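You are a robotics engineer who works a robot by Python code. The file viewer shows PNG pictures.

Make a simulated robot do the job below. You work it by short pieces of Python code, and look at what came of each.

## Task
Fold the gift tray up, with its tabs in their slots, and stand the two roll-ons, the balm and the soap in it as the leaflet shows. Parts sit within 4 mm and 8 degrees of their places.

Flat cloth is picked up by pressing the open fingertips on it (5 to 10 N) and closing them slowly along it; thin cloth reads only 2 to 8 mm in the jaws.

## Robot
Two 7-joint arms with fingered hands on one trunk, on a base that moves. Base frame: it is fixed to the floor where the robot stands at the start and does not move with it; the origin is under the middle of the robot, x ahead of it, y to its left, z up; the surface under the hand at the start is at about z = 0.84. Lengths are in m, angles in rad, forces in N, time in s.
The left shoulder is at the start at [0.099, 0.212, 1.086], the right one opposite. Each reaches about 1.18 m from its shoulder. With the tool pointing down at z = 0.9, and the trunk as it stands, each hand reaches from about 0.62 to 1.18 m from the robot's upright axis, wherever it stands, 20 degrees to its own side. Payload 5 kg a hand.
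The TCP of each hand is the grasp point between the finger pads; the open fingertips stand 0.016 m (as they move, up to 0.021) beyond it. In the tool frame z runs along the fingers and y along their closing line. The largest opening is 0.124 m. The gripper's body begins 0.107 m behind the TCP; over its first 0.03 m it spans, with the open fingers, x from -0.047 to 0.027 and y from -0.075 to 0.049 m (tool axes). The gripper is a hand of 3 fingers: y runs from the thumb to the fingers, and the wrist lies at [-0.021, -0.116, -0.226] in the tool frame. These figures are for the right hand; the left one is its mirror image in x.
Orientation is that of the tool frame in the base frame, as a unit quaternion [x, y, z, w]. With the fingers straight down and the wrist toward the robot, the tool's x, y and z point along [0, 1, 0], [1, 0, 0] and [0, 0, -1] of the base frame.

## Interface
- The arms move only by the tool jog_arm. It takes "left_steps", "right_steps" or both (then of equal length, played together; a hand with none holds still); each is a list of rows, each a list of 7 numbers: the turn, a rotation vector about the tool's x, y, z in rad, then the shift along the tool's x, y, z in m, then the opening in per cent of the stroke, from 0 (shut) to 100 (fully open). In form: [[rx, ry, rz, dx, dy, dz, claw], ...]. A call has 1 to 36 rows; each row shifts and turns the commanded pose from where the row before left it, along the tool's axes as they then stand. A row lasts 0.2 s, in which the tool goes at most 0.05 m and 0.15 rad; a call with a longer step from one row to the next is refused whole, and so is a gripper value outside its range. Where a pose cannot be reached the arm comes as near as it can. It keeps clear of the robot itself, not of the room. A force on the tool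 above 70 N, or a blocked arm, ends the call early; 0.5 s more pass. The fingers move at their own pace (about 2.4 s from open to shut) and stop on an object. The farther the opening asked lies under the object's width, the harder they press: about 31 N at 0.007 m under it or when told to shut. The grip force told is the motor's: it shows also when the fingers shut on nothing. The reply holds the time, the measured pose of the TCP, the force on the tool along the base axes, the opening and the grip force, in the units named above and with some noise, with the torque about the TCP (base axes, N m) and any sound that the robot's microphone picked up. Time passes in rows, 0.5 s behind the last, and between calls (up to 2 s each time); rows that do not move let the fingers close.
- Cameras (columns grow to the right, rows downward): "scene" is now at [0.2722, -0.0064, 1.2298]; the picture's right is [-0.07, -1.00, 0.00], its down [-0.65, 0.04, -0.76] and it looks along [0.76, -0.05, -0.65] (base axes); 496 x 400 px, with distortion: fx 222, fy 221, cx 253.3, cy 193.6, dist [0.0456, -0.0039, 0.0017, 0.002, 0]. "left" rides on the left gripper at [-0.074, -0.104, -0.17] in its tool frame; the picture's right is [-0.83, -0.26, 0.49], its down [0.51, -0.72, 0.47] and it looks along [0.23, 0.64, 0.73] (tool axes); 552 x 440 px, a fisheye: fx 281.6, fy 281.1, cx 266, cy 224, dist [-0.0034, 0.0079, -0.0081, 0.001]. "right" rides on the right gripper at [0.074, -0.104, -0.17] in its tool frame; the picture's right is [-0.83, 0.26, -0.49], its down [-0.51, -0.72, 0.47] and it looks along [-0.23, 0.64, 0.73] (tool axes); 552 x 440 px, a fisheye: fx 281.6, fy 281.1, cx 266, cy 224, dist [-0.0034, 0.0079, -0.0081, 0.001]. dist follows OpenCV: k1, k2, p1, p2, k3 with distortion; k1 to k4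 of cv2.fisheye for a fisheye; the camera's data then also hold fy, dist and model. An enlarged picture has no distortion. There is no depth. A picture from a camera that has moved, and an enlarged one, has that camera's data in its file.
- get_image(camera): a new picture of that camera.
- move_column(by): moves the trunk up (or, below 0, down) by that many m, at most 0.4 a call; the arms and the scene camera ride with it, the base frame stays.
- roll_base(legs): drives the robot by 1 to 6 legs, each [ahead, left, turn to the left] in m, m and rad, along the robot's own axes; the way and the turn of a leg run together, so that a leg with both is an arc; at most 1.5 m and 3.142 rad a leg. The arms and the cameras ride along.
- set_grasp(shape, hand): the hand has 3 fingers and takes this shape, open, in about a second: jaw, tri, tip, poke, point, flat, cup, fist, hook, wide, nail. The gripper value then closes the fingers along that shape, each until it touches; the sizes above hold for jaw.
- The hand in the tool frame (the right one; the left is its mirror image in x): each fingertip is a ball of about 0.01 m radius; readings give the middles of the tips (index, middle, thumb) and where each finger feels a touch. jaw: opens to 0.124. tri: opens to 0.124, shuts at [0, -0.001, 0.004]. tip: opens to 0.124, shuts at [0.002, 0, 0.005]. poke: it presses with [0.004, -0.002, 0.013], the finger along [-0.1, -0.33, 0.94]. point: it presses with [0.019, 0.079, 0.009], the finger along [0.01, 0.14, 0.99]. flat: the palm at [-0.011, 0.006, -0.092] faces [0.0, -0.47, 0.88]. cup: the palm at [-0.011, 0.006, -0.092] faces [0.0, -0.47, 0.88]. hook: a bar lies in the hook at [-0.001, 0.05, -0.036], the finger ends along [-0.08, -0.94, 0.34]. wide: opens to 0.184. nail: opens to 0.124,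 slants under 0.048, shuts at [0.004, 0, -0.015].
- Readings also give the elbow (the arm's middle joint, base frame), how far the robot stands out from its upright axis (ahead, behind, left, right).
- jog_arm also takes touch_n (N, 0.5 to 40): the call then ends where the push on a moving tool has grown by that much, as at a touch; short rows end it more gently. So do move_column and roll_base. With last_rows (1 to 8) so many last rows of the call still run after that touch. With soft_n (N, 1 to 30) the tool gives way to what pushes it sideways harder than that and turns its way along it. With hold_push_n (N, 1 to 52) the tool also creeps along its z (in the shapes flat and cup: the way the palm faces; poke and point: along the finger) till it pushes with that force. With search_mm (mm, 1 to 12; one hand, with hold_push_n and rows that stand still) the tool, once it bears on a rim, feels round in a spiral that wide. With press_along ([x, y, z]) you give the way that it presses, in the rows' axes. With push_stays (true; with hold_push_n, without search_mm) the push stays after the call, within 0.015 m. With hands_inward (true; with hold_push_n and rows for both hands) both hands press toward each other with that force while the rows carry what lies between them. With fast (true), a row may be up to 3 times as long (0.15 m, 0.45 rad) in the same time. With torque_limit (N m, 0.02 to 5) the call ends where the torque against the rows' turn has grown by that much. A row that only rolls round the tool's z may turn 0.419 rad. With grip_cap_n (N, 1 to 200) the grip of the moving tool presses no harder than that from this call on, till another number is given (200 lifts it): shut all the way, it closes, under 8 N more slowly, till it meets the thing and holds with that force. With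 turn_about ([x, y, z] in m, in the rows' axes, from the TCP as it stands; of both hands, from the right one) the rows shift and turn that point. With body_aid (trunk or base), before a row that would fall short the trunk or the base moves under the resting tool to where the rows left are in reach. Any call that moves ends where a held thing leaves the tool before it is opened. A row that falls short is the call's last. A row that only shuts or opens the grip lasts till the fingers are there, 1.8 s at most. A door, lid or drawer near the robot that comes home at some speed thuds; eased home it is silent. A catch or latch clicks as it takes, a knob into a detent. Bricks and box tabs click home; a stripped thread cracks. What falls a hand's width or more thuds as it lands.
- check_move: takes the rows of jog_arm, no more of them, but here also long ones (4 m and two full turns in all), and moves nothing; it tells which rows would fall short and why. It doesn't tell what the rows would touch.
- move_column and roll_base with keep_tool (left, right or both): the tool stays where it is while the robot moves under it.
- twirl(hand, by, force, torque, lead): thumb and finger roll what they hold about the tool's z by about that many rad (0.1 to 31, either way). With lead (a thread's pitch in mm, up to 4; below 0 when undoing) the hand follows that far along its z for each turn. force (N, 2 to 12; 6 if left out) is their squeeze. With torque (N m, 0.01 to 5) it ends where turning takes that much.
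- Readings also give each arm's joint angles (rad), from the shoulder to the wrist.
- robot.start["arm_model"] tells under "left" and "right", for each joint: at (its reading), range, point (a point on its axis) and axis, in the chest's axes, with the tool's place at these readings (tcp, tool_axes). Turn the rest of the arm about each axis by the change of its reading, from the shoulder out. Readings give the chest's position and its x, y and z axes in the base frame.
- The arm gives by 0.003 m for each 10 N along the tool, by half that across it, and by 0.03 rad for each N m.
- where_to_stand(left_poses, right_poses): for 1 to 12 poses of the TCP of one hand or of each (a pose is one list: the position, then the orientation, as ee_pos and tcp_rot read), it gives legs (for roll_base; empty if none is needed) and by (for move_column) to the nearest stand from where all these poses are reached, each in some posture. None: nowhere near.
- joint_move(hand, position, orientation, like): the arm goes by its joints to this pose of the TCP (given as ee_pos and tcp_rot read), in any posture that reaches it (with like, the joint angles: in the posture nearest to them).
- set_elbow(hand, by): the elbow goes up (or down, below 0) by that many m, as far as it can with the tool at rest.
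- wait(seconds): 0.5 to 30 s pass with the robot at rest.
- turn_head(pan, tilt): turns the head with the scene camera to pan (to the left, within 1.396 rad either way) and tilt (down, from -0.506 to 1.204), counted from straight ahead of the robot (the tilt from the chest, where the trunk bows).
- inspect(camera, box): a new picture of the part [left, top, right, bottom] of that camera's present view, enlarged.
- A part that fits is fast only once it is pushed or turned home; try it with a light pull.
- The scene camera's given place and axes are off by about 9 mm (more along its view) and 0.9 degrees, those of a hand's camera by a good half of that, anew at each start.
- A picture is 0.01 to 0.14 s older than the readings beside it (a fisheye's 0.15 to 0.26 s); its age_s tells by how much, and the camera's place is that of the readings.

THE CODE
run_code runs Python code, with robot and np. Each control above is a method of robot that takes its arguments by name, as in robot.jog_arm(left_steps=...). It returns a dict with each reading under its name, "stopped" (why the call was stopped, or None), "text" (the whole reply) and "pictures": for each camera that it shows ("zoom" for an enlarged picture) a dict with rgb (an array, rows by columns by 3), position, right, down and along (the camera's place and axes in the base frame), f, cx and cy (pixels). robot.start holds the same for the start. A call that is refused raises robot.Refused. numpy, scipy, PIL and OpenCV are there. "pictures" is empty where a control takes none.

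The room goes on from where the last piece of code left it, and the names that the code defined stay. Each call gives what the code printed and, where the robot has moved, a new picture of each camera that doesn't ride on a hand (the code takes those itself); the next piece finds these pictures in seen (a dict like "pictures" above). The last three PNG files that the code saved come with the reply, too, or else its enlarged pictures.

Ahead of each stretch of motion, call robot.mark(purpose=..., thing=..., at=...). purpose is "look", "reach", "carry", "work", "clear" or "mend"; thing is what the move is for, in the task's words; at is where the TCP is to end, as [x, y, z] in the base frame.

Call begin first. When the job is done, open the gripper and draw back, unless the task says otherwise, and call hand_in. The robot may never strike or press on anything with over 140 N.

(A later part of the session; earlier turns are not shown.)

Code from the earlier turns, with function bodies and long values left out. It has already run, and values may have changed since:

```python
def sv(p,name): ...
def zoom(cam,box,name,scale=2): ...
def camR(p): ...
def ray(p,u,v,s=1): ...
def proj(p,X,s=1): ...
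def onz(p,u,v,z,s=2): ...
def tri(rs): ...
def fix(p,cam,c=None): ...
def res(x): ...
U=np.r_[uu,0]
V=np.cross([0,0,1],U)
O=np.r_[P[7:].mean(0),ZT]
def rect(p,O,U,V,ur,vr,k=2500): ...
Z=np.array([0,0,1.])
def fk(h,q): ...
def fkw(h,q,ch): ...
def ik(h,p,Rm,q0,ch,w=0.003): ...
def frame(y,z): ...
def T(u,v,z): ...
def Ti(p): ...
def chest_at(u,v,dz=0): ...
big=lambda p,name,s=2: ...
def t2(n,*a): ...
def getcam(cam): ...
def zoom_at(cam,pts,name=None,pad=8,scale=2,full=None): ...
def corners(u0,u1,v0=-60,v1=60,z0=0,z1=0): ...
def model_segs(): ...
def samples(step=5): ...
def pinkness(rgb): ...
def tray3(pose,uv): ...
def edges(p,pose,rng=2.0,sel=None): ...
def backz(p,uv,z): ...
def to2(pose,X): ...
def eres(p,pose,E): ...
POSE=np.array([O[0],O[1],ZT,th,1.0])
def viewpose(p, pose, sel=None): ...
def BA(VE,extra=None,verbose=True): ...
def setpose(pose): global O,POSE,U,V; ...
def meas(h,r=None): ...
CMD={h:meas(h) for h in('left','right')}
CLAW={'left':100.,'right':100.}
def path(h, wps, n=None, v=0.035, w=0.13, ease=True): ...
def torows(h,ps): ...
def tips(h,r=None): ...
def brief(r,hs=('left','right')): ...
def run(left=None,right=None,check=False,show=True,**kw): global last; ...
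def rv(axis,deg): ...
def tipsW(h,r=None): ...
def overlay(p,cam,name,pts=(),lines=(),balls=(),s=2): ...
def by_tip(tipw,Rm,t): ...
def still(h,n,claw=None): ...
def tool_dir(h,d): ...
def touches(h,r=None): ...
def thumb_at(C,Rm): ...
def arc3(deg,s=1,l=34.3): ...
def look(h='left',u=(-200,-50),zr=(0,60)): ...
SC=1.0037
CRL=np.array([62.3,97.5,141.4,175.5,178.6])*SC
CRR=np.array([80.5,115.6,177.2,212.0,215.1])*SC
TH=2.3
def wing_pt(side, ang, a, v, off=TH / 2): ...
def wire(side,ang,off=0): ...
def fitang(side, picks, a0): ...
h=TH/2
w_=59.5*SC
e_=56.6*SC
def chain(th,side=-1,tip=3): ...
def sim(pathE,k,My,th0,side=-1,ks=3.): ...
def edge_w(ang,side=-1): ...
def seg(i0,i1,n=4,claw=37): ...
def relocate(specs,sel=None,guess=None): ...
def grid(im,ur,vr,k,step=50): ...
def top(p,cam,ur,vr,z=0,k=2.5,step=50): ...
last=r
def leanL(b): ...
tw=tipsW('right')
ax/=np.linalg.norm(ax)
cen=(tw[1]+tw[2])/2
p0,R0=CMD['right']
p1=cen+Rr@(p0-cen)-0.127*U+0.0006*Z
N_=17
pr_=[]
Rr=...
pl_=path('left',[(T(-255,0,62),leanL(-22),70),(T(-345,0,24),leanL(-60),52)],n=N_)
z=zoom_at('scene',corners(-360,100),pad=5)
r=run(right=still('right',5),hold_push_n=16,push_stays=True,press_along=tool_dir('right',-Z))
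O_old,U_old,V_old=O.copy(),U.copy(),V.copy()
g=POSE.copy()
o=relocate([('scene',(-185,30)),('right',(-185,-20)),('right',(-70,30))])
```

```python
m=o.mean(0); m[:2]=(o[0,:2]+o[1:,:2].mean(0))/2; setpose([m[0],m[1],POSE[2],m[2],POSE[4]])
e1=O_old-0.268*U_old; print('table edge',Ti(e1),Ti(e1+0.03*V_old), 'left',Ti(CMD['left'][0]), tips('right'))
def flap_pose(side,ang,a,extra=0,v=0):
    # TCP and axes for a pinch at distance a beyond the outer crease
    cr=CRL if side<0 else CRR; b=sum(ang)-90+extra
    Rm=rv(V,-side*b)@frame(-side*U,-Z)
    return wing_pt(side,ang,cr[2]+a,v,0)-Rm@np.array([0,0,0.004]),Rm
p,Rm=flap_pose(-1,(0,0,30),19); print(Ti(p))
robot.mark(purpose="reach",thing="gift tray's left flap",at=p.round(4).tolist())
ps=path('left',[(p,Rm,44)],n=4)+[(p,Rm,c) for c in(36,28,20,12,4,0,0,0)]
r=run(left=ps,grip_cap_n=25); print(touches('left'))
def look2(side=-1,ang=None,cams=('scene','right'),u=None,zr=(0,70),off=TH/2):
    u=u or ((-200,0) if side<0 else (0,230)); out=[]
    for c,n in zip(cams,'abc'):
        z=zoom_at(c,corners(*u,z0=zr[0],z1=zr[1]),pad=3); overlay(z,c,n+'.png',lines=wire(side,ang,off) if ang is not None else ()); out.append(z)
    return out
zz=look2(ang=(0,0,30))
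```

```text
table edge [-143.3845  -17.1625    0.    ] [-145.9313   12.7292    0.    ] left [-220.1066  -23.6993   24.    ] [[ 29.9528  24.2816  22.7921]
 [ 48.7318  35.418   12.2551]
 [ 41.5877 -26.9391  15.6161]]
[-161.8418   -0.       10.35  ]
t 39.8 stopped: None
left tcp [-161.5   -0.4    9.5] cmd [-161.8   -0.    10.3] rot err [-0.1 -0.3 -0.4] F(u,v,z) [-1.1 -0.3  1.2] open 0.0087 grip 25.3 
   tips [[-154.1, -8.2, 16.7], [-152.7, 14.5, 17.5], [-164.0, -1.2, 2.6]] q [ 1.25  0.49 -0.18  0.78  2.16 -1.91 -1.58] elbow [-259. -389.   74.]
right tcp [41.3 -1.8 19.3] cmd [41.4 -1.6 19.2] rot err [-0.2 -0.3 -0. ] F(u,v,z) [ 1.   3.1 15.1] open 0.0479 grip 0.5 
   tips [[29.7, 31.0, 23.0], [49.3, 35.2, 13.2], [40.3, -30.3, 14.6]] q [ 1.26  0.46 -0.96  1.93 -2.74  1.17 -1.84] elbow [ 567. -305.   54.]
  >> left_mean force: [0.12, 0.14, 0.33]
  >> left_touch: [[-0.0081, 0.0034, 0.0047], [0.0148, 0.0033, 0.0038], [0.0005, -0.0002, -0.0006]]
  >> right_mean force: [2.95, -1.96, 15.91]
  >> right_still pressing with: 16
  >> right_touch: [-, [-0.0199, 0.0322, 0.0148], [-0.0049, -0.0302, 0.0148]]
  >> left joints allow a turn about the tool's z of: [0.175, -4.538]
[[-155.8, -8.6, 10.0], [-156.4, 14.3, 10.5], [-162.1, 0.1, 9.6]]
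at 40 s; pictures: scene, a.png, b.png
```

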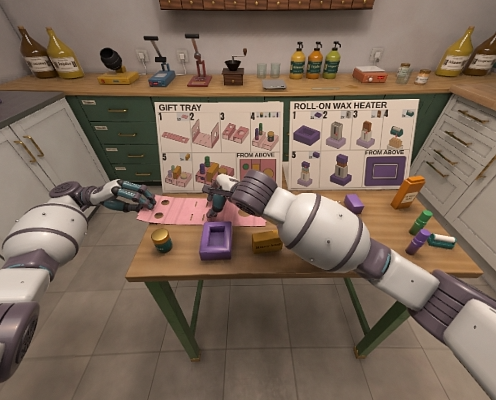

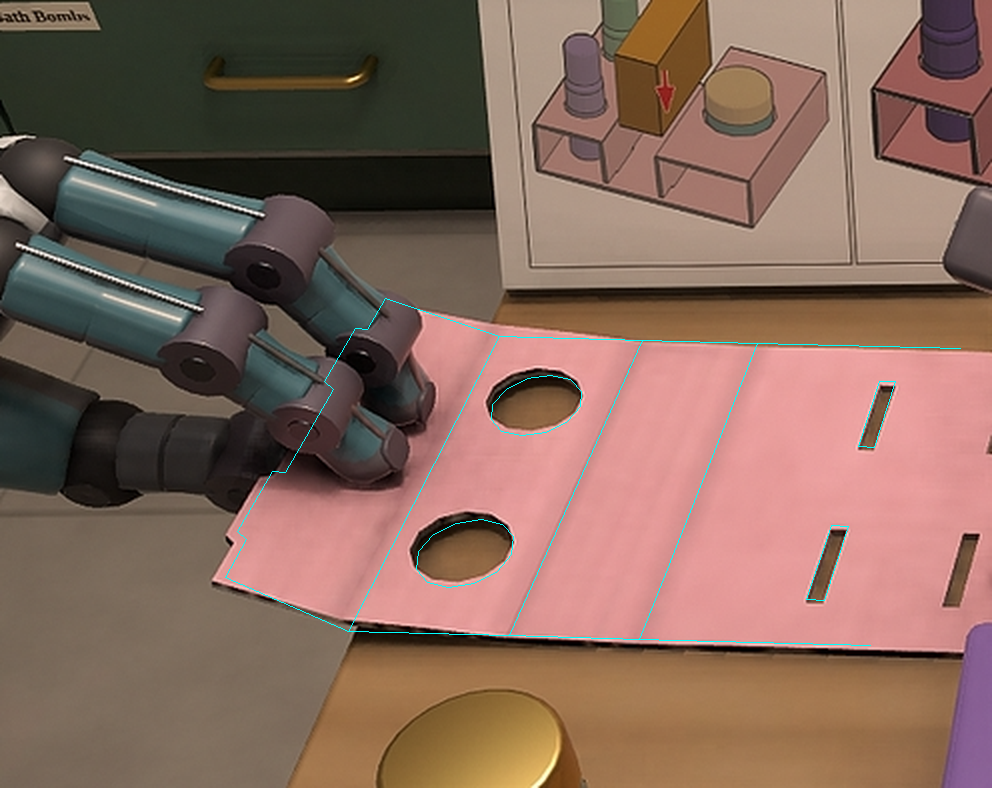

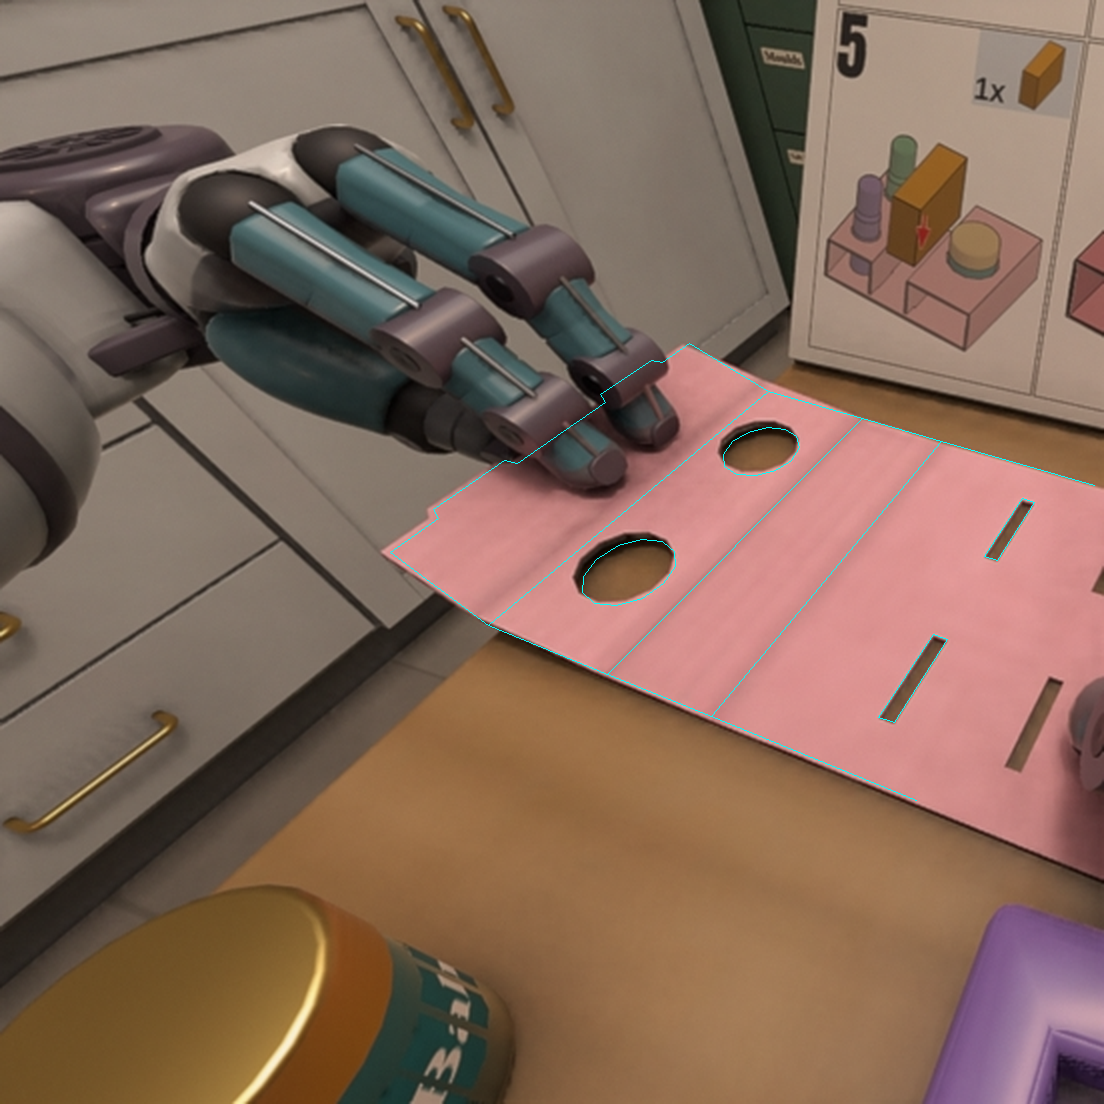

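```python
def tq(h,r=None): r=r or last; t=np.array(r[h+'_wrist_torque']); return np.array([t@U,t@V,t[2]]).round(3)
print('torque',tq('left'))
def pinch_pose(side,ang,a,tool,v=0):
    cr=CRL if side<0 else CRR; Rm=rv(V,-side*tool)@frame(-side*U,-Z)
    return wing_pt(side,ang,cr[2]+a,v,0)-Rm@np.array([0,0.0015,0.003]),Rm
def chainpath(side,keys,a,claw=0,step=7.0,off=0):
    ps=[]
    for k0,k1 in zip(keys[:-1],keys[1:]):
        k0=np.array(k0,float);k1=np.array(k1,float); n=int(np.ceil(np.abs(k1-k0).max()/step))
        for t in np.arange(1,n+1)/n:
            k=k0+(k1-k0)*t; p,Rm=pinch_pose(side,k[:3],a,k[3]); ps.append((p+off,Rm,claw))
    return ps
p,Rm=pinch_pose(-1,(1,4,16),18.7,-60); OFFP=CMD['left'][0]-p; print(OFFP@U,OFFP@V,OFFP[2])
ps=chainpath(-1,[(1,4,16,-60),(1,5,74,0)],18.7,off=OFFP); ps+=[ps[-1]]*2
robot.mark(purpose="work",thing="fold the gift tray's left flap",at=ps[-1][0].round(4).tolist())
r=run(left=ps); print(touches('left'),tq('left'))
zz=look2(ang=(1,5,74),cams=('scene','right','left'))
```

```text
torque [-0.004 -0.089 -0.03 ]
0.0007143940841696978 -5.254927550481548e-17 0.000140665927256034
t 42.2 stopped: None
left tcp [-145.2    0.4   26.3] cmd [-145.7    0.    25.6] rot err [-0.2 -0.4 -0.5] F(u,v,z) [-1.7 -0.5  0.4] open 0.0078 grip 24.7 
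   tips [[-136.3, -5.9, 23.3], [-134.8, 15.9, 23.5], [-154.4, 0.2, 25.6]] q [ 1.35  0.68 -0.56  1.4   1.55 -1.7  -1.22] elbow [-330. -399.  132.]
right tcp [41.5 -1.7 19.4] cmd [41.4 -1.6 19.2] rot err [-0.2 -0.3 -0. ] F(u,v,z) [ 1.5  1.5 16.4] open 0.0482 grip 0.9 
   tips [[29.9, 31.0, 23.1], [49.5, 35.2, 13.3], [40.6, -31.5, 14.5]] q [ 1.26  0.46 -0.96  1.93 -2.74  1.18 -1.84] elbow [ 567. -300.   55.]
  >> left_mean force: [-0.81, 2.64, 1.11]
  >> left_touch: [[-0.007, 0.0032, 0.0037], [0.0145, 0.0033, 0.004], [0.0007, -0.0006, -0.0007]]
  >> right_mean force: [2.31, -2.07, 15.88]
  >> right_still pressing with: 16
  >> right_touch: [-, [-0.0214, 0.0316, 0.0146], [-0.0049, -0.0309, 0.0156]]
  >> left joints allow a turn about the tool's z of: [1.92, -2.618]
[[-142.1, -6.6, 22.5], [-141.8, 14.9, 22.4], [-145.8, 1.1, 27.0]] [-0.006 -0.036  0.   ]
at 42 s; pictures: scene, a.png, b.png, c.png
```

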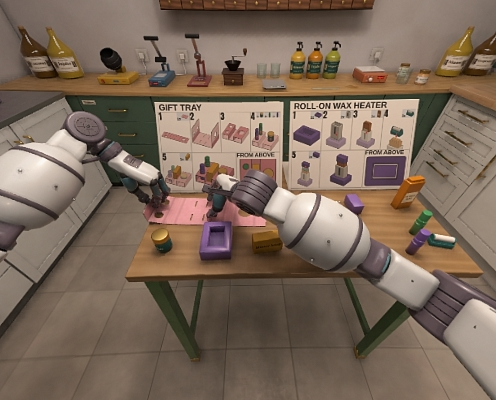

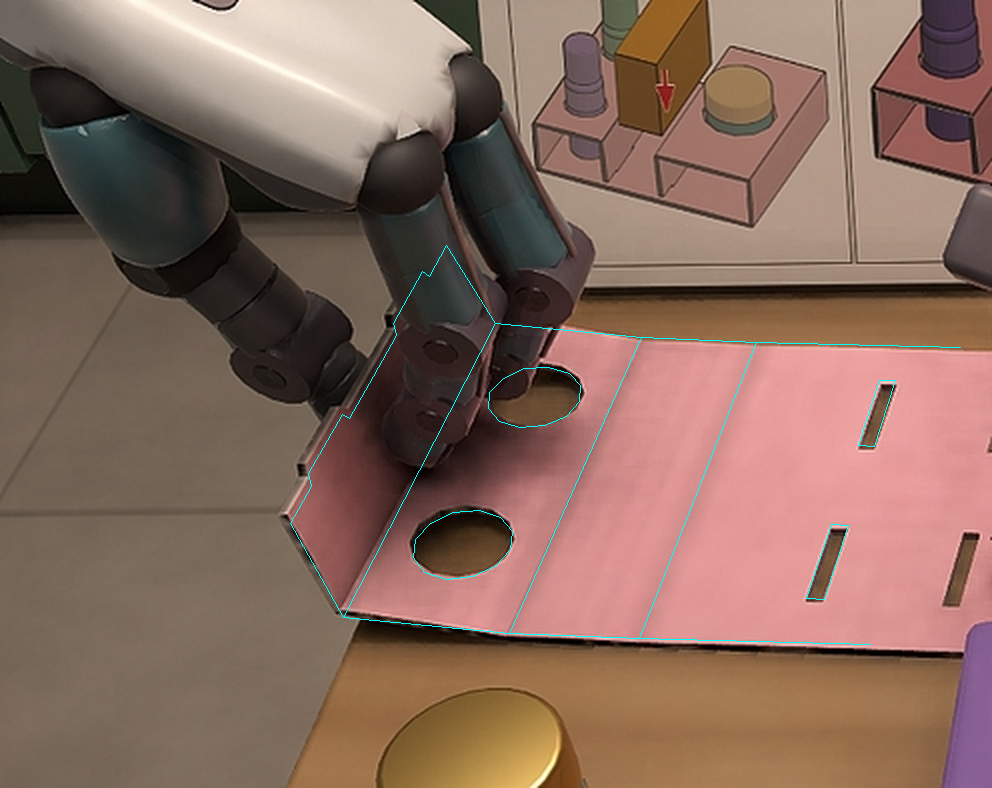

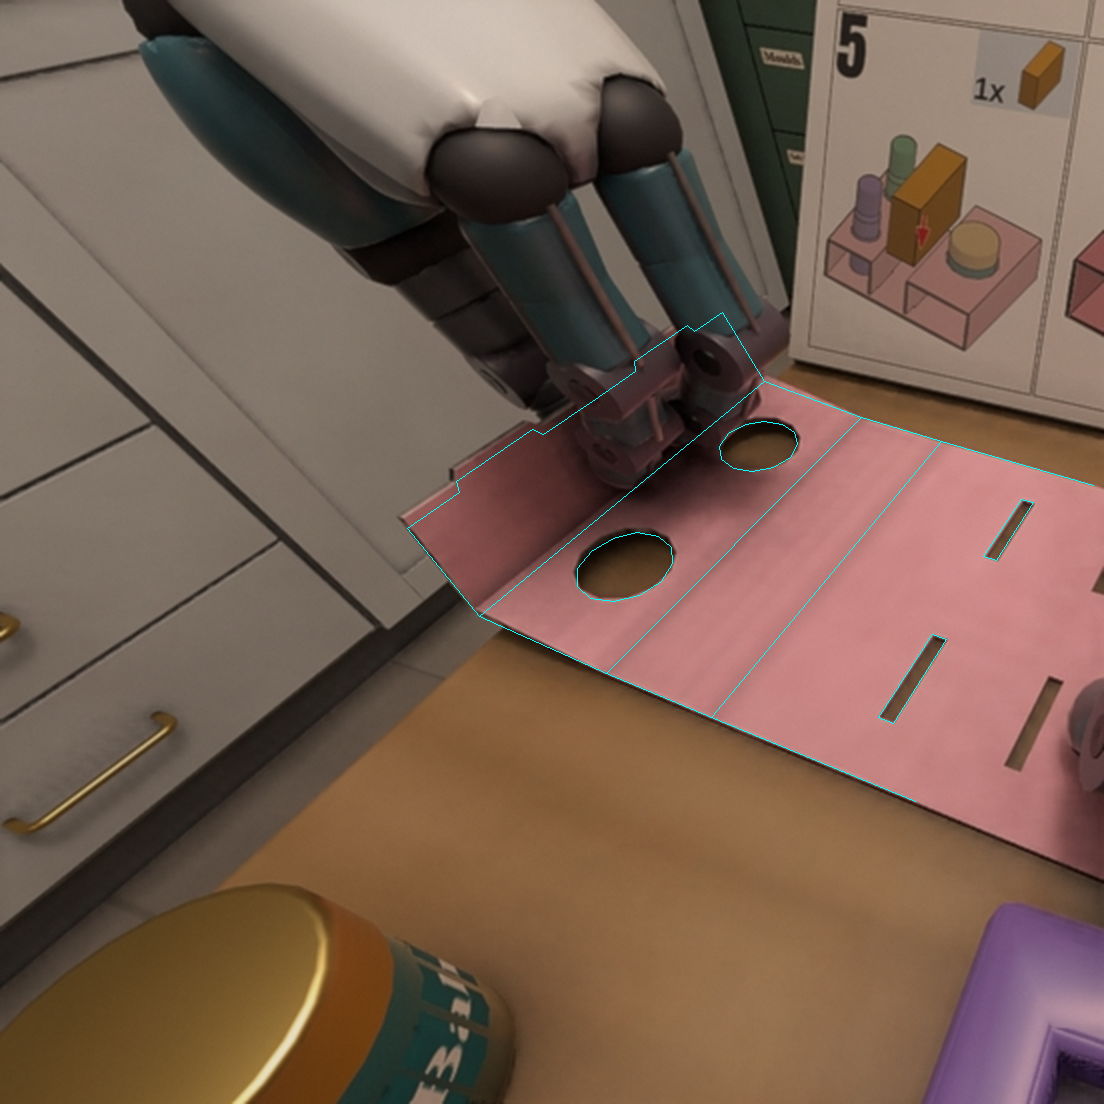

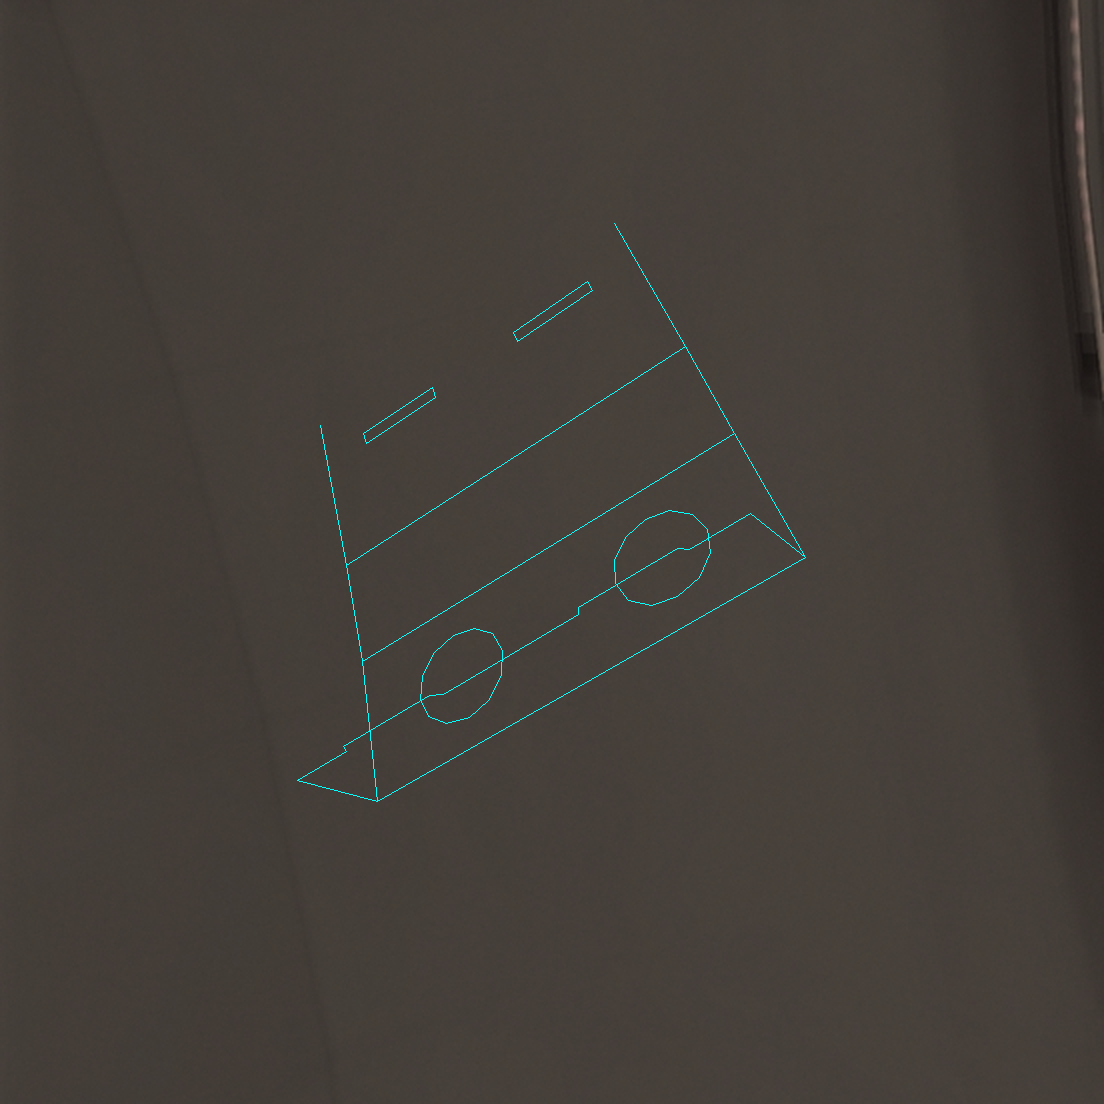

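```python
p,Rm=pinch_pose(-1,(1,6,73),19.5,0); OFFP=CMD['left'][0]-p; print(OFFP@U,OFFP@V,OFFP[2])
ps=chainpath(-1,[(1,6,73,0),(1,7,105,34)],19.5,off=OFFP+0.0003*V); ps+=[ps[-1]]*2
run(left=chainpath(-1,[(1,6,73,0),(1,7,105,34),(20,35,85,46)],19.5,off=OFFP),check=True)
r=run(left=ps); print(touches('left'),tq('left'))
zz=look2(ang=(1,7,105))
```

```text
0.0007662565566364563 -2.0125623661268952e-17 -0.001411261592350499
9 rows: every row is in reach
left fingertips at the last pose, as now bent (base frame): [[0.848, 0.324, 0.896], [0.868, 0.315, 0.895], [0.859, 0.332, 0.91]]
t 43.7 stopped: None
left tcp [-131.4    0.8   26.5] cmd [-132.7    0.3   25.5] rot err [ 0.1 -0.7 -0.2] F(u,v,z) [-2.6 -1.5  1. ] open 0.0074 grip 25.1 
   tips [[-125.7, -5.4, 18.9], [-124.5, 16.4, 18.4], [-139.4, 0.5, 31.1]] q [ 1.52  0.65 -0.89  1.55  1.14 -1.81 -0.98] elbow [-306. -354.  174.]
right tcp [41.5 -1.6 19.4] cmd [41.4 -1.6 19.2] rot err [-0.2 -0.3 -0.2] F(u,v,z) [ 2.1  2.9 16. ] open 0.048 grip 0.7 
   tips [[30.1, 31.2, 23.0], [49.5, 33.4, 13.0], [40.6, -31.3, 14.5]] q [ 1.26  0.46 -0.96  1.93 -2.74  1.17 -1.84] elbow [ 567. -300.   55.]
  >> left_mean force: [0.74, 3.42, 0.15]
  >> left_touch: [[-0.0064, 0.0027, 0.0046], [0.0148, 0.0018, 0.0032], [-0.0004, -0.0007, 0.0006]]
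  >> right_mean force: [2.27, -1.7, 15.89]
  >> right_still pressing with: 16
  >> right_touch: [-, [-0.0211, 0.031, 0.0154], [-0.0053, -0.0323, 0.0149]]
  >> left joints allow a turn about the tool's z of: [2.269, -1.92]
[[-131.8, -5.6, 21.1], [-131.7, 15.6, 23.0], [-132.3, 0.4, 26.4]] [-0.025 -0.044  0.01 ]
at 44 s; pictures: scene, a.png, b.png
```

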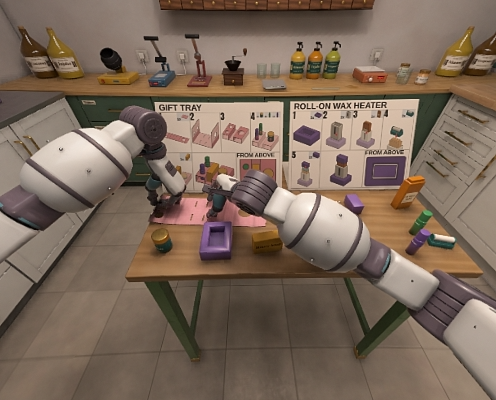

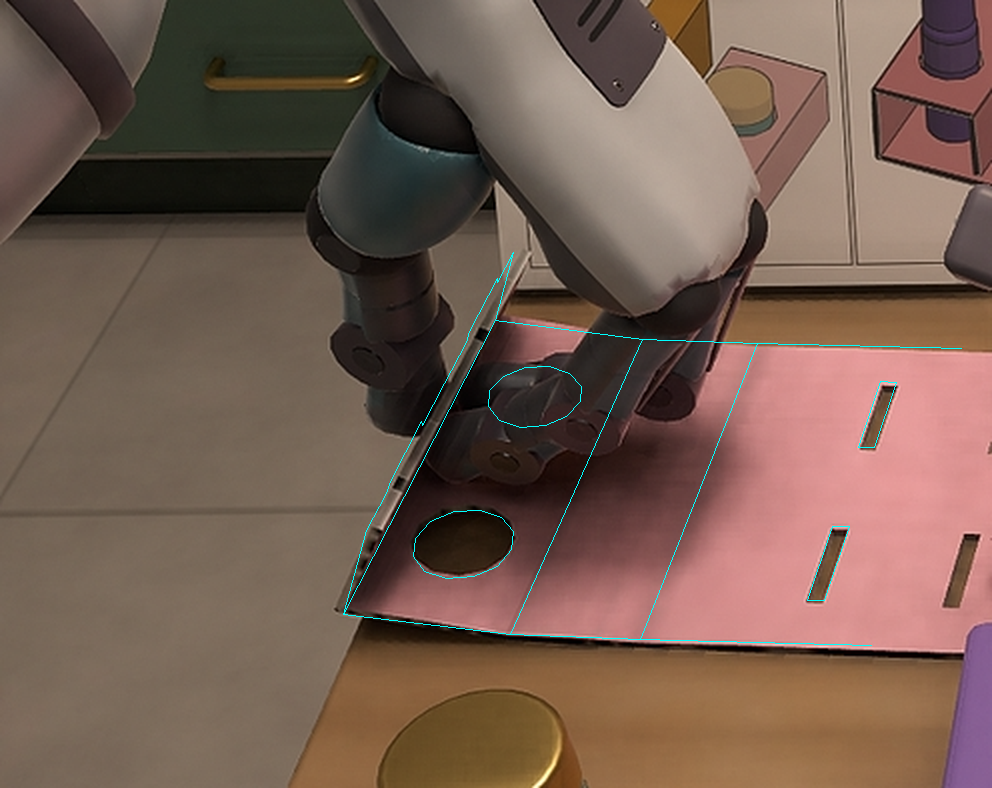

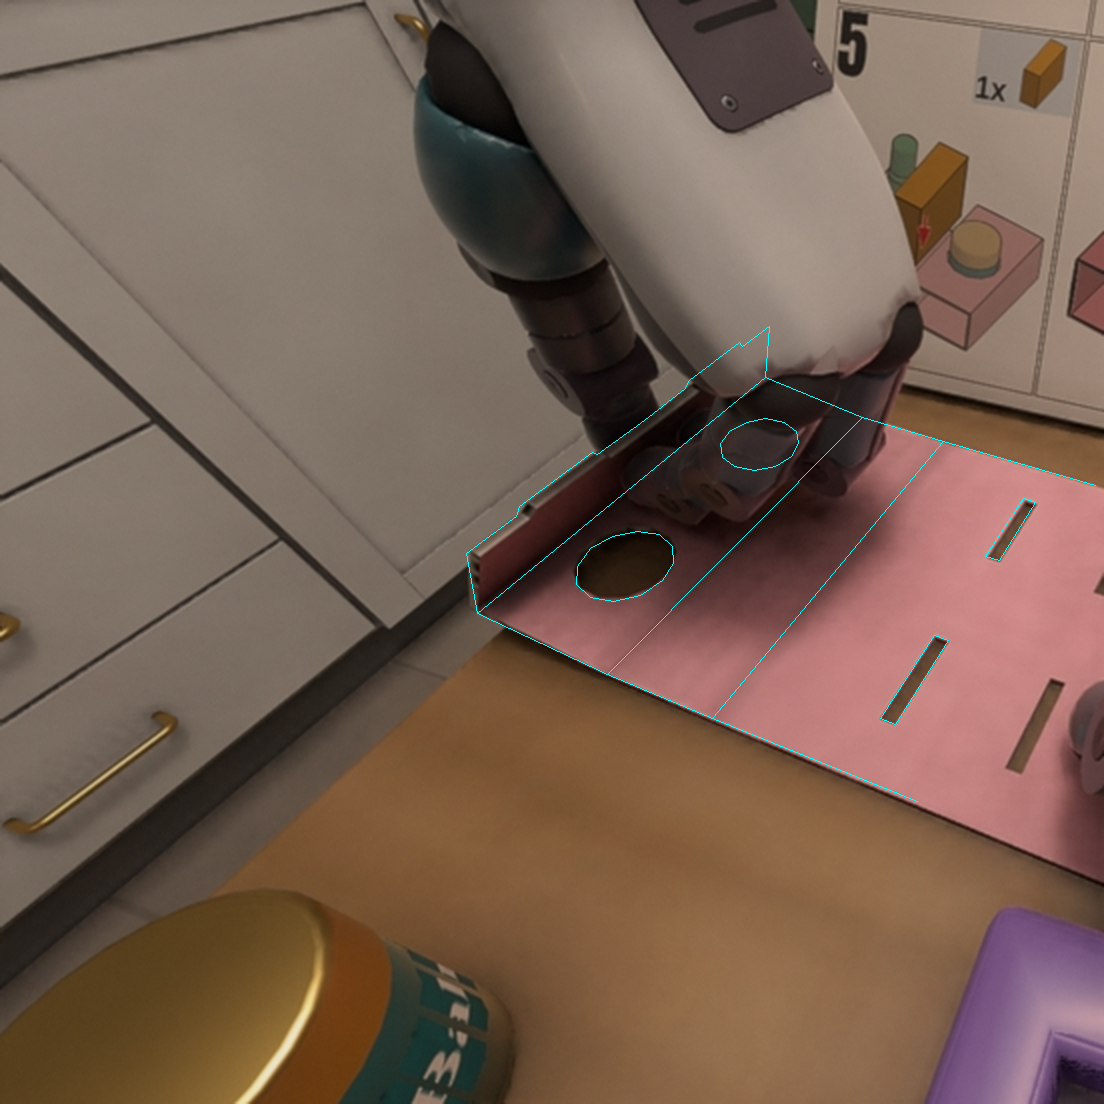

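```python
p,Rm=pinch_pose(-1,(1,8,109),19.5,34); OFFP=CMD['left'][0]-p; print(OFFP@U,OFFP@V,OFFP[2])
ps=chainpath(-1,[(1,8,109,34),(8,22,95,36),(18,38,87,46)],19.5,off=OFFP,step=5); ps+=[ps[-1]]*2
robot.mark(purpose="work",thing="fold up the gift tray's left wing",at=ps[-1][0].round(4).tolist())
r=run(left=ps); print(touches('left'),tq('left'))
zz0=look2(ang=(18,38,87),zr=(0,90))
r=run(left=still('left',1,12)+still('left',2,24))
zz=look2(ang=(8,24,92),zr=(0,90)); overlay(zz0[0],'scene','c.png',lines=wire(-1,(18,38,87),0))
```

```text
-0.0008828510030187812 0.0002999999999999853 -0.0014394726572638517
t 45.8 stopped: None
left tcp [-106.5    0.7   60.1] cmd [-105.     0.3   59.8] rot err [ 0.3 -0.4 -0.1] F(u,v,z) [-3.3 -0.2  1.2] open 0.0072 grip 25.2 
   tips [[-102.5, -5.4, 51.5], [-101.5, 16.4, 50.7], [-112.5, 0.4, 65.0]] q [ 1.73  0.63 -1.18  1.58  1.16 -1.84 -0.83] elbow [-301. -316.  240.]
right tcp [41.5 -1.6 19.5] cmd [41.4 -1.6 19.2] rot err [-0.2 -0.3 -0.2] F(u,v,z) [ 1.5  2.1 15.9] open 0.0481 grip 0.3 
   tips [[30.1, 31.2, 23.1], [49.5, 33.4, 13.1], [40.6, -31.3, 14.6]] q [ 1.26  0.46 -0.96  1.93 -2.74  1.18 -1.84] elbow [ 567. -300.   55.]
  >> left_mean force: [0.98, 3.28, 1.72]
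  >> left_touch: [[-0.007, 0.0021, 0.0023], [0.0145, 0.0032, 0.0022], [0.0001, 0.0006, 0.0025]]
  >> right_mean force: [2.05, -2.0, 15.61]
  >> right_still pressing with: 16
  >> right_touch: [-, [-0.0204, 0.0313, 0.015], [-0.0045, -0.0322, 0.0153]]
  >> left joints allow a turn about the tool's z of: [2.094, -1.396]
[[-106.7, -6.2, 57.0], [-105.8, 15.3, 56.3], [-107.9, 0.8, 57.9]] [-0.004  0.009  0.01 ]
t 47.7 stopped: None
left tcp [-103.9   -0.4   60.2] cmd [-105.     0.3   59.8] rot err [ 0.2 -0.2 -0.1] F(u,v,z) [ 0.8  0.  -0.8] open 0.0292 grip 0.0 
   tips [[-91.3, -8.6, 40.0], [-90.5, 15.3, 39.8], [-125.3, -1.1, 76.9]] q [ 1.72  0.63 -1.18  1.57  1.16 -1.84 -0.83] elbow [-299. -318.  237.]
right tcp [41.5 -1.6 19.5] cmd [41.4 -1.6 19.2] rot err [-0.1 -0.2 -0.2] F(u,v,z) [ 1.3  1.9 16.1] open 0.0481 grip 0.8 
   tips [[30.0, 31.2, 23.1], [49.5, 33.3, 13.0], [40.6, -31.4, 14.6]] q [ 1.26  0.46 -0.96  1.93 -2.74  1.17 -1.84] elbow [ 567. -300.   55.]
  >> left_mean force: [0.34, 1.35, 0.7]
  >> right_mean force: [1.98, -1.77, 15.76]
  >> right_still pressing with: 16
  >> right_touch: [-, [-0.0214, 0.0304, 0.0161], [-0.0049, -0.0318, 0.0159]]
  >> left joints allow a turn about the tool's z of: [2.094, -1.396]
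at 48 s; pictures: scene, a.png, b.png, c.png
```

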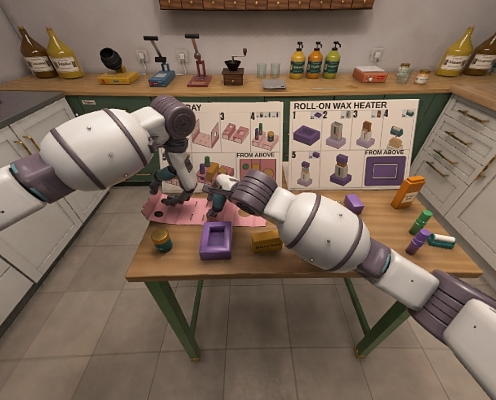

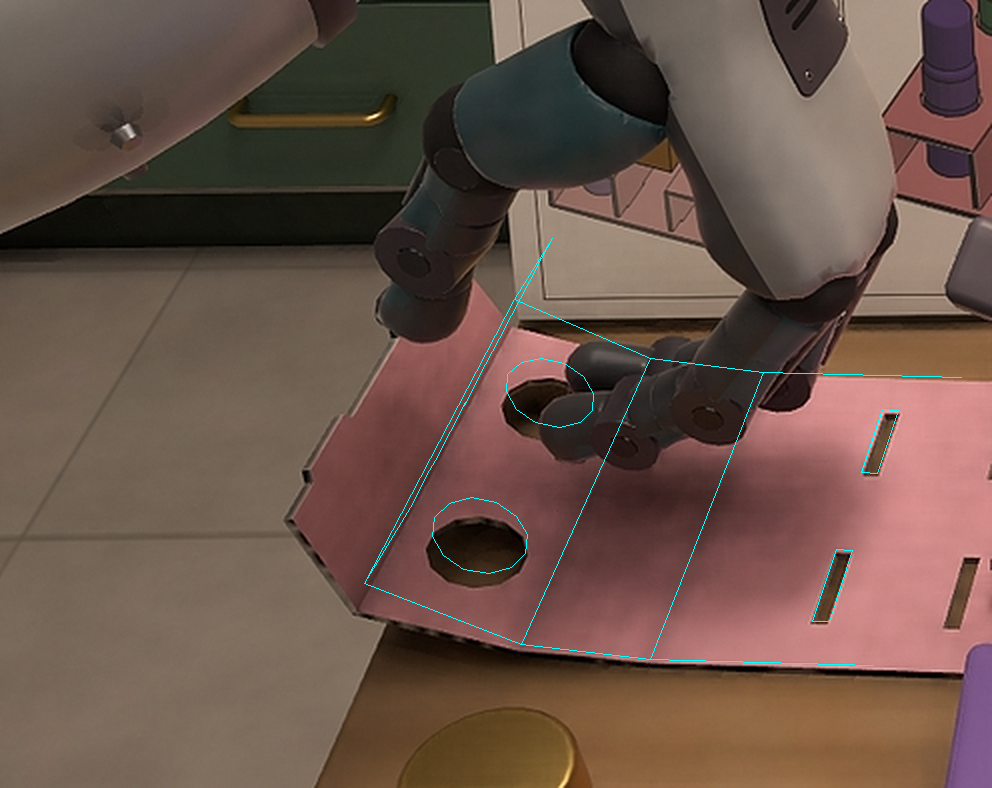

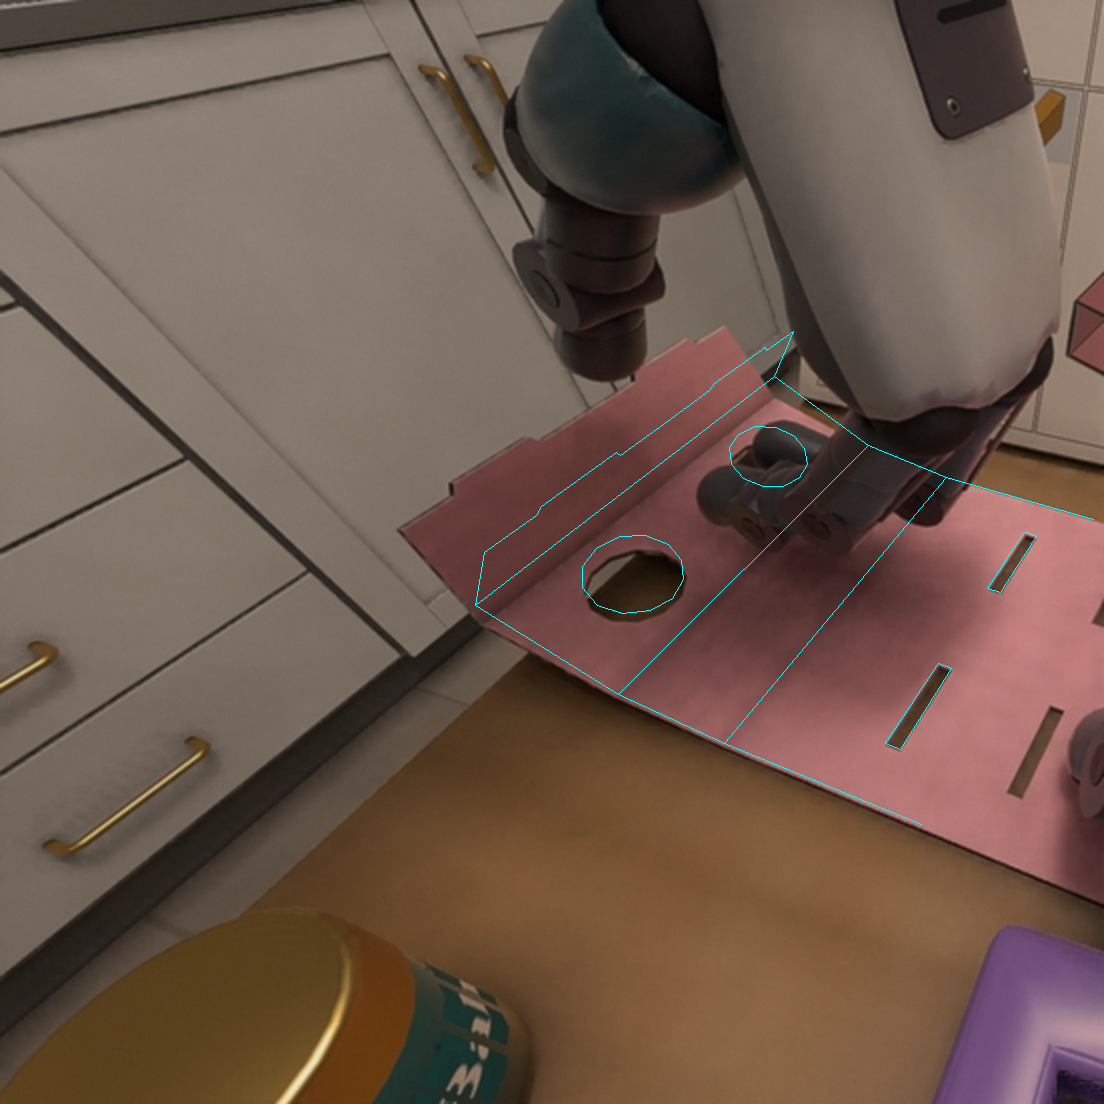

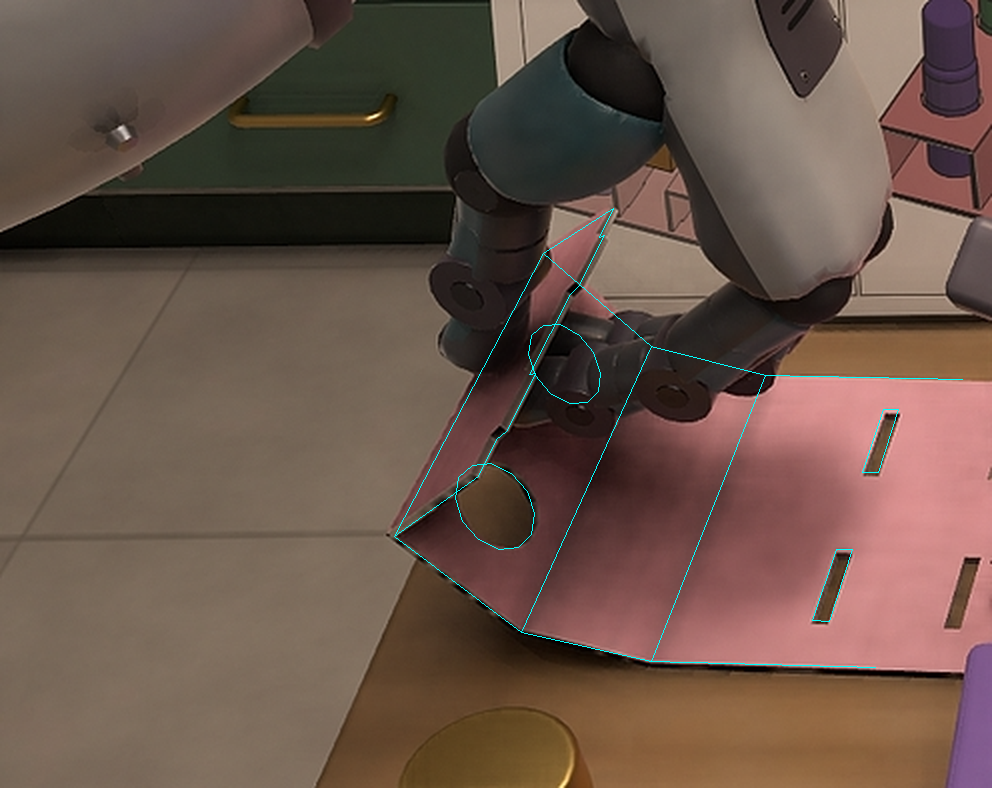

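```python
REST=fitang(-1,[(zz[0],'scene',(291,517),CRL[3],-e_,0),(zz[0],'scene',(357,613),CRL[2],-w_,0),(zz[0],'scene',(477,552),120.1*SC,-30,h),(zz[1],'right',(400,530),CRL[3],-e_,h),(zz[1],'right',(723,326),CRL[3],e_,h),(zz[1],'right',(636,585),120.1*SC,-30,h),(zz[1],'right',(482,624),CRL[2],-w_,0),(zz[0],'scene',(520,653),CRL[1],-w_,h)],[4,15,58])
for z,c,n in zip(zz,('scene','right'),'ab'): overlay(z,c,n+'.png',lines=wire(-1,REST,0))
print(last['left_fingertips'])
```

```text
angles [ 4.1 16.2 53.5] res [-0.  1.  3. -2.  1. -1.  1.  0. -0. -2.  1. -1.  3.  1.  3. -3.]
[[-0.0082, 0.0233, 0.0049], [0.0157, 0.024, 0.0045], [-0.0007, -0.0269, 0.0039]]
at 48 s; pictures: a.png, b.png
```

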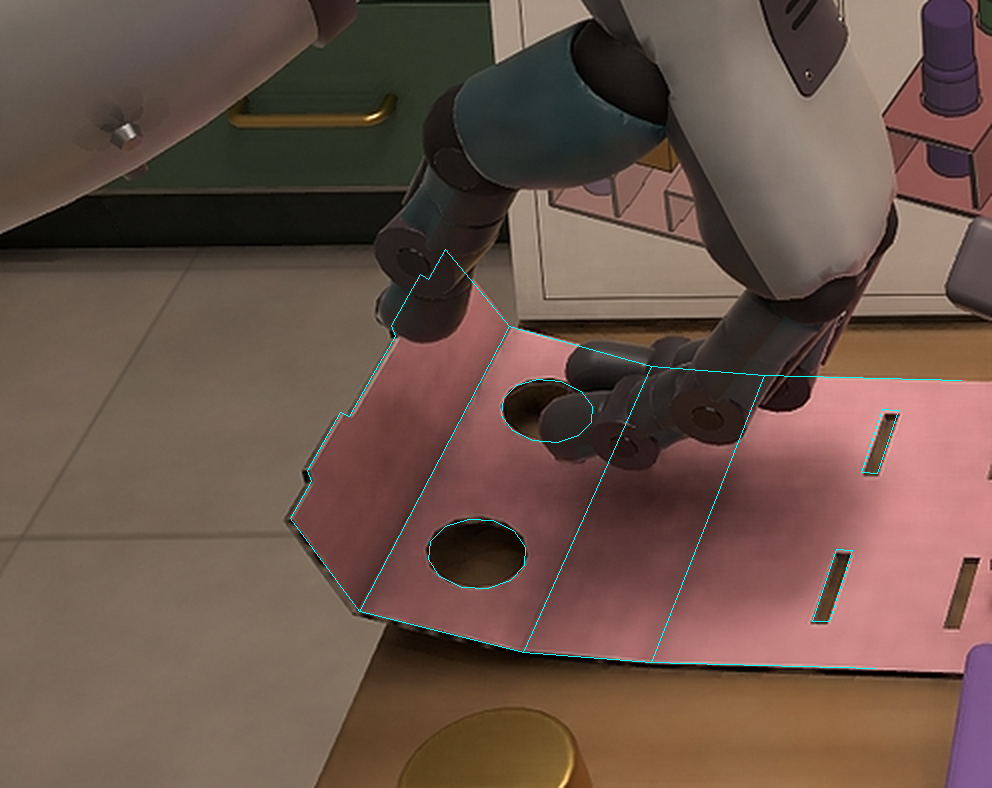

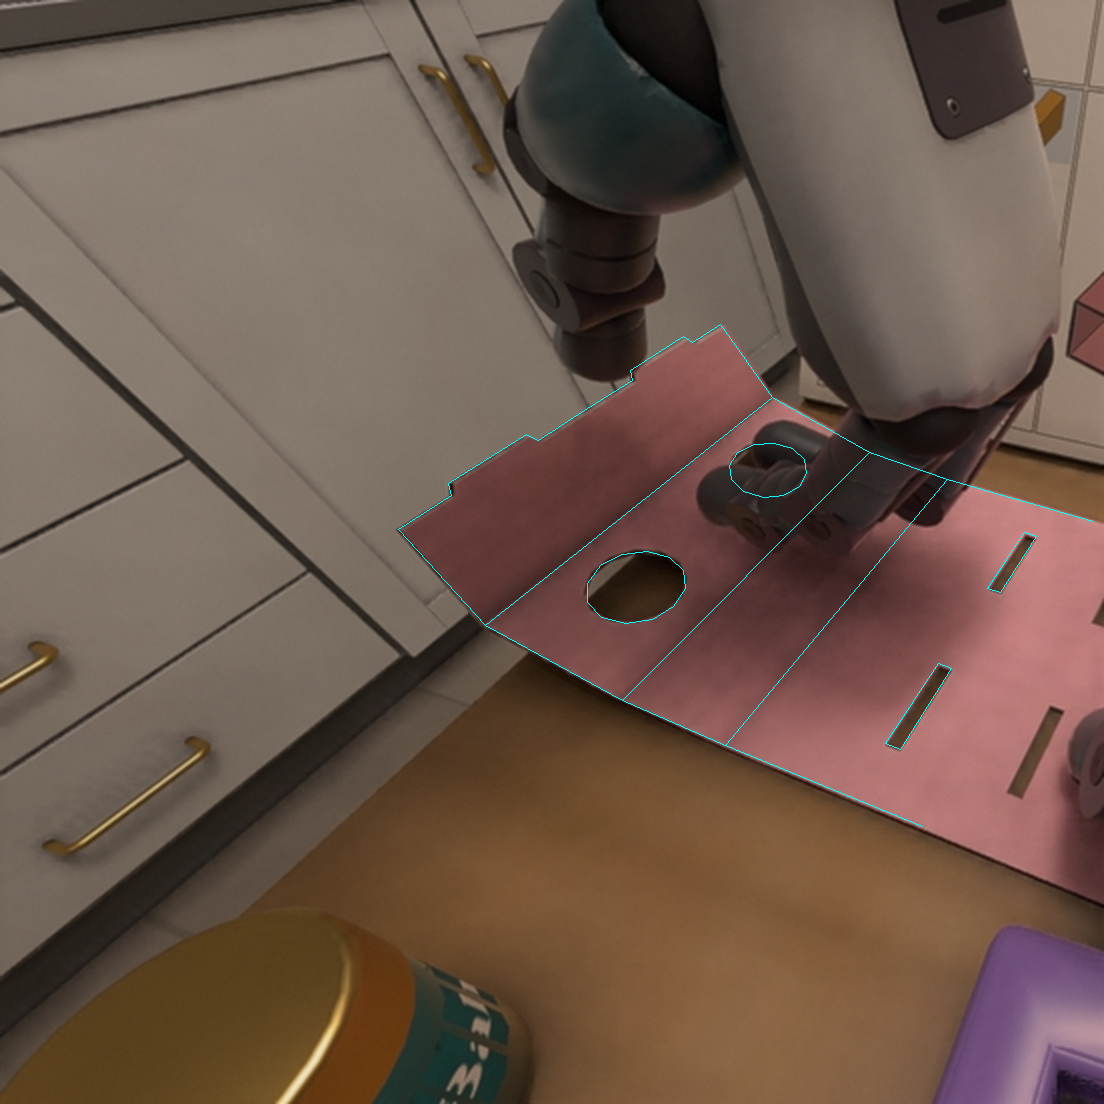

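```python
def thumb_pose(side,C,lean,claw):
    Rm=rv(V,-side*lean)@frame(-side*U,-Z); y=-(claw*0.00062+0.0110)
    return (C-Rm@np.array([0,y,0.0035]),Rm,claw)
def S(side,a,z,v=0): return T(side*a,v,z)
def flap_press(side,keys,rho0,claw=37,n=3):
    cr=CRL if side<0 else CRR; ps=[]; k00=np.array(keys[0],float)
    for k0,k1 in zip(keys[:-1],keys[1:]):
        for t in np.arange(1,n+1)/n:
            k=np.array(k0)*(1-t)+np.array(k1)*t; rel=k[:3].sum()-k[3]; rho=rho0-10*np.radians(rel-(k00[:3].sum()-k00[3]))
            rr=np.interp(rel,[140,170],[10.6,13.2])
            ps.append(thumb_pose(side,wing_pt(side,k[:3],cr[2]+rho,0,-rr),k[3],claw))
    return ps
kp=[(4,16,54,-30),(5,18,80,-28),(4,14,108,-22),(2,8,135,-14),(0,2,155,-8),(0,0,170,-5)]
C0=wing_pt(-1,kp[0][:3],CRL[2]+28,0,-13.5); print(Ti(C0))
robot.mark(purpose="reach",thing="gift tray's left flap, from behind",at=thumb_pose(-1,C0,-30,37)[0].round(4).tolist())
pa=path('left',[thumb_pose(-1,S(-1,150,76),15,30),thumb_pose(-1,S(-1,167,58),-12,37),thumb_pose(-1,C0,-30,37)],w=0.135)
pb=flap_press(-1,kp,28); print([Ti(p+Rm@[0,-.034,.0035]).round().tolist() for p,Rm,c in pb])
run(left=pa+pb,check=True)
r=run(left=pa)
robot.mark(purpose="work",thing="crease the gift tray's left flap",at=pb[-1][0].round(4).tolist())
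r=run(left=pb+[pb[-1]]*2,touch_n=11); print(touches('left'),tq('left'))
zz=look2(ang=(0,0,170),off=0)
```

```text
[-159.8747   -0.       39.579 ]
[[-152.0, 0.0, 42.0], [-148.0, 0.0, 44.0], [-143.0, 0.0, 44.0], [-141.0, 0.0, 42.0], [-139.0, 0.0, 40.0], [-137.0, 0.0, 38.0], [-136.0, -0.0, 35.0], [-134.0, -0.0, 32.0], [-133.0, 0.0, 28.0], [-133.0, -0.0, 25.0], [-132.0, -0.0, 22.0], [-131.0, 0.0, 19.0], [-130.0, -0.0, 18.0], [-130.0, -0.0, 16.0], [-129.0, -0.0, 15.0]]
28 rows: every row is in reach
left fingertips at the last pose, as now bent (base frame): [[0.836, 0.298, 0.861], [0.857, 0.289, 0.861], [0.863, 0.342, 0.858]]
t 50.7 stopped: None
left tcp [-130.5   -0.5   60.4] cmd [-132.2   -0.    59.6] rot err [ 0.  -0.6  0.1] F(u,v,z) [0.2 0.4 0.2] open 0.0442 grip 0.1 
   tips [[-100.4, -8.8, 72.0], [-99.2, 15.1, 72.9], [-158.1, -0.2, 39.6]] q [ 1.34  0.75 -0.6   1.24  2.1  -1.57 -1.39] elbow [-350. -420.  143.]
right tcp [41.6 -1.7 19.5] cmd [41.4 -1.6 19.2] rot err [-0.1 -0.2 -0.2] F(u,v,z) [ 0.4  2.8 15.7] open 0.0481 grip 0.8 
   tips [[30.1, 31.1, 23.1], [49.5, 33.3, 13.0], [40.7, -31.4, 14.6]] q [ 1.26  0.46 -0.96  1.93 -2.74  1.17 -1.84] elbow [ 567. -300.   55.]
  >> right_still pressing with: 16
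  >> right_touch: [-, [-0.0206, 0.0306, 0.0153], [-0.0052, -0.0318, 0.0151]]
  >> left joints allow a turn about the tool's z of: [1.571, -4.189]
t 54.6 stopped: None
left tcp [-96.8  -0.4  23.1] cmd [-95.3  -0.   21. ] rot err [ 0.6 -0.7 -0.1] F(u,v,z) [-4.7  0.1  3.8] open 0.0449 grip 0.2 
   tips [[-64.6, -8.8, 20.6], [-63.2, 15.2, 20.8], [-130.9, 0.4, 16.5]] q [ 1.44  0.75 -0.8   1.43  1.74 -1.5  -1.18] elbow [-345. -404.  167.]
right tcp [41.6 -1.8 19.5] cmd [41.4 -1.6 19.2] rot err [-0.2 -0.3 -0.2] F(u,v,z) [ 1.1  2.7 16.5] open 0.0486 grip 0.6 
   tips [[30.1, 31.0, 23.1], [49.6, 33.2, 13.1], [40.7, -31.5, 14.6]] q [ 1.26  0.46 -0.96  1.93 -2.74  1.17 -1.84] elbow [ 567. -303.   59.]
  >> left_mean force: [2.03, 4.17, 3.61]
  >> left_touch: [-, -, [-0.0039, -0.0384, 0.0158]]
  >> right_mean force: [1.71, -2.22, 15.6]
  >> right_still pressing with: 16
  >> right_touch: [-, [-0.0202, 0.0319, 0.0151], [-0.0048, -0.0322, 0.0142]]
  >> left joints allow a turn about the tool's z of: [2.094, -3.84]
[None, None, [-133.9, -4.1, 4.5]] [-0.042  0.244 -0.02 ]
at 55 s; pictures: scene, a.png, b.png
```

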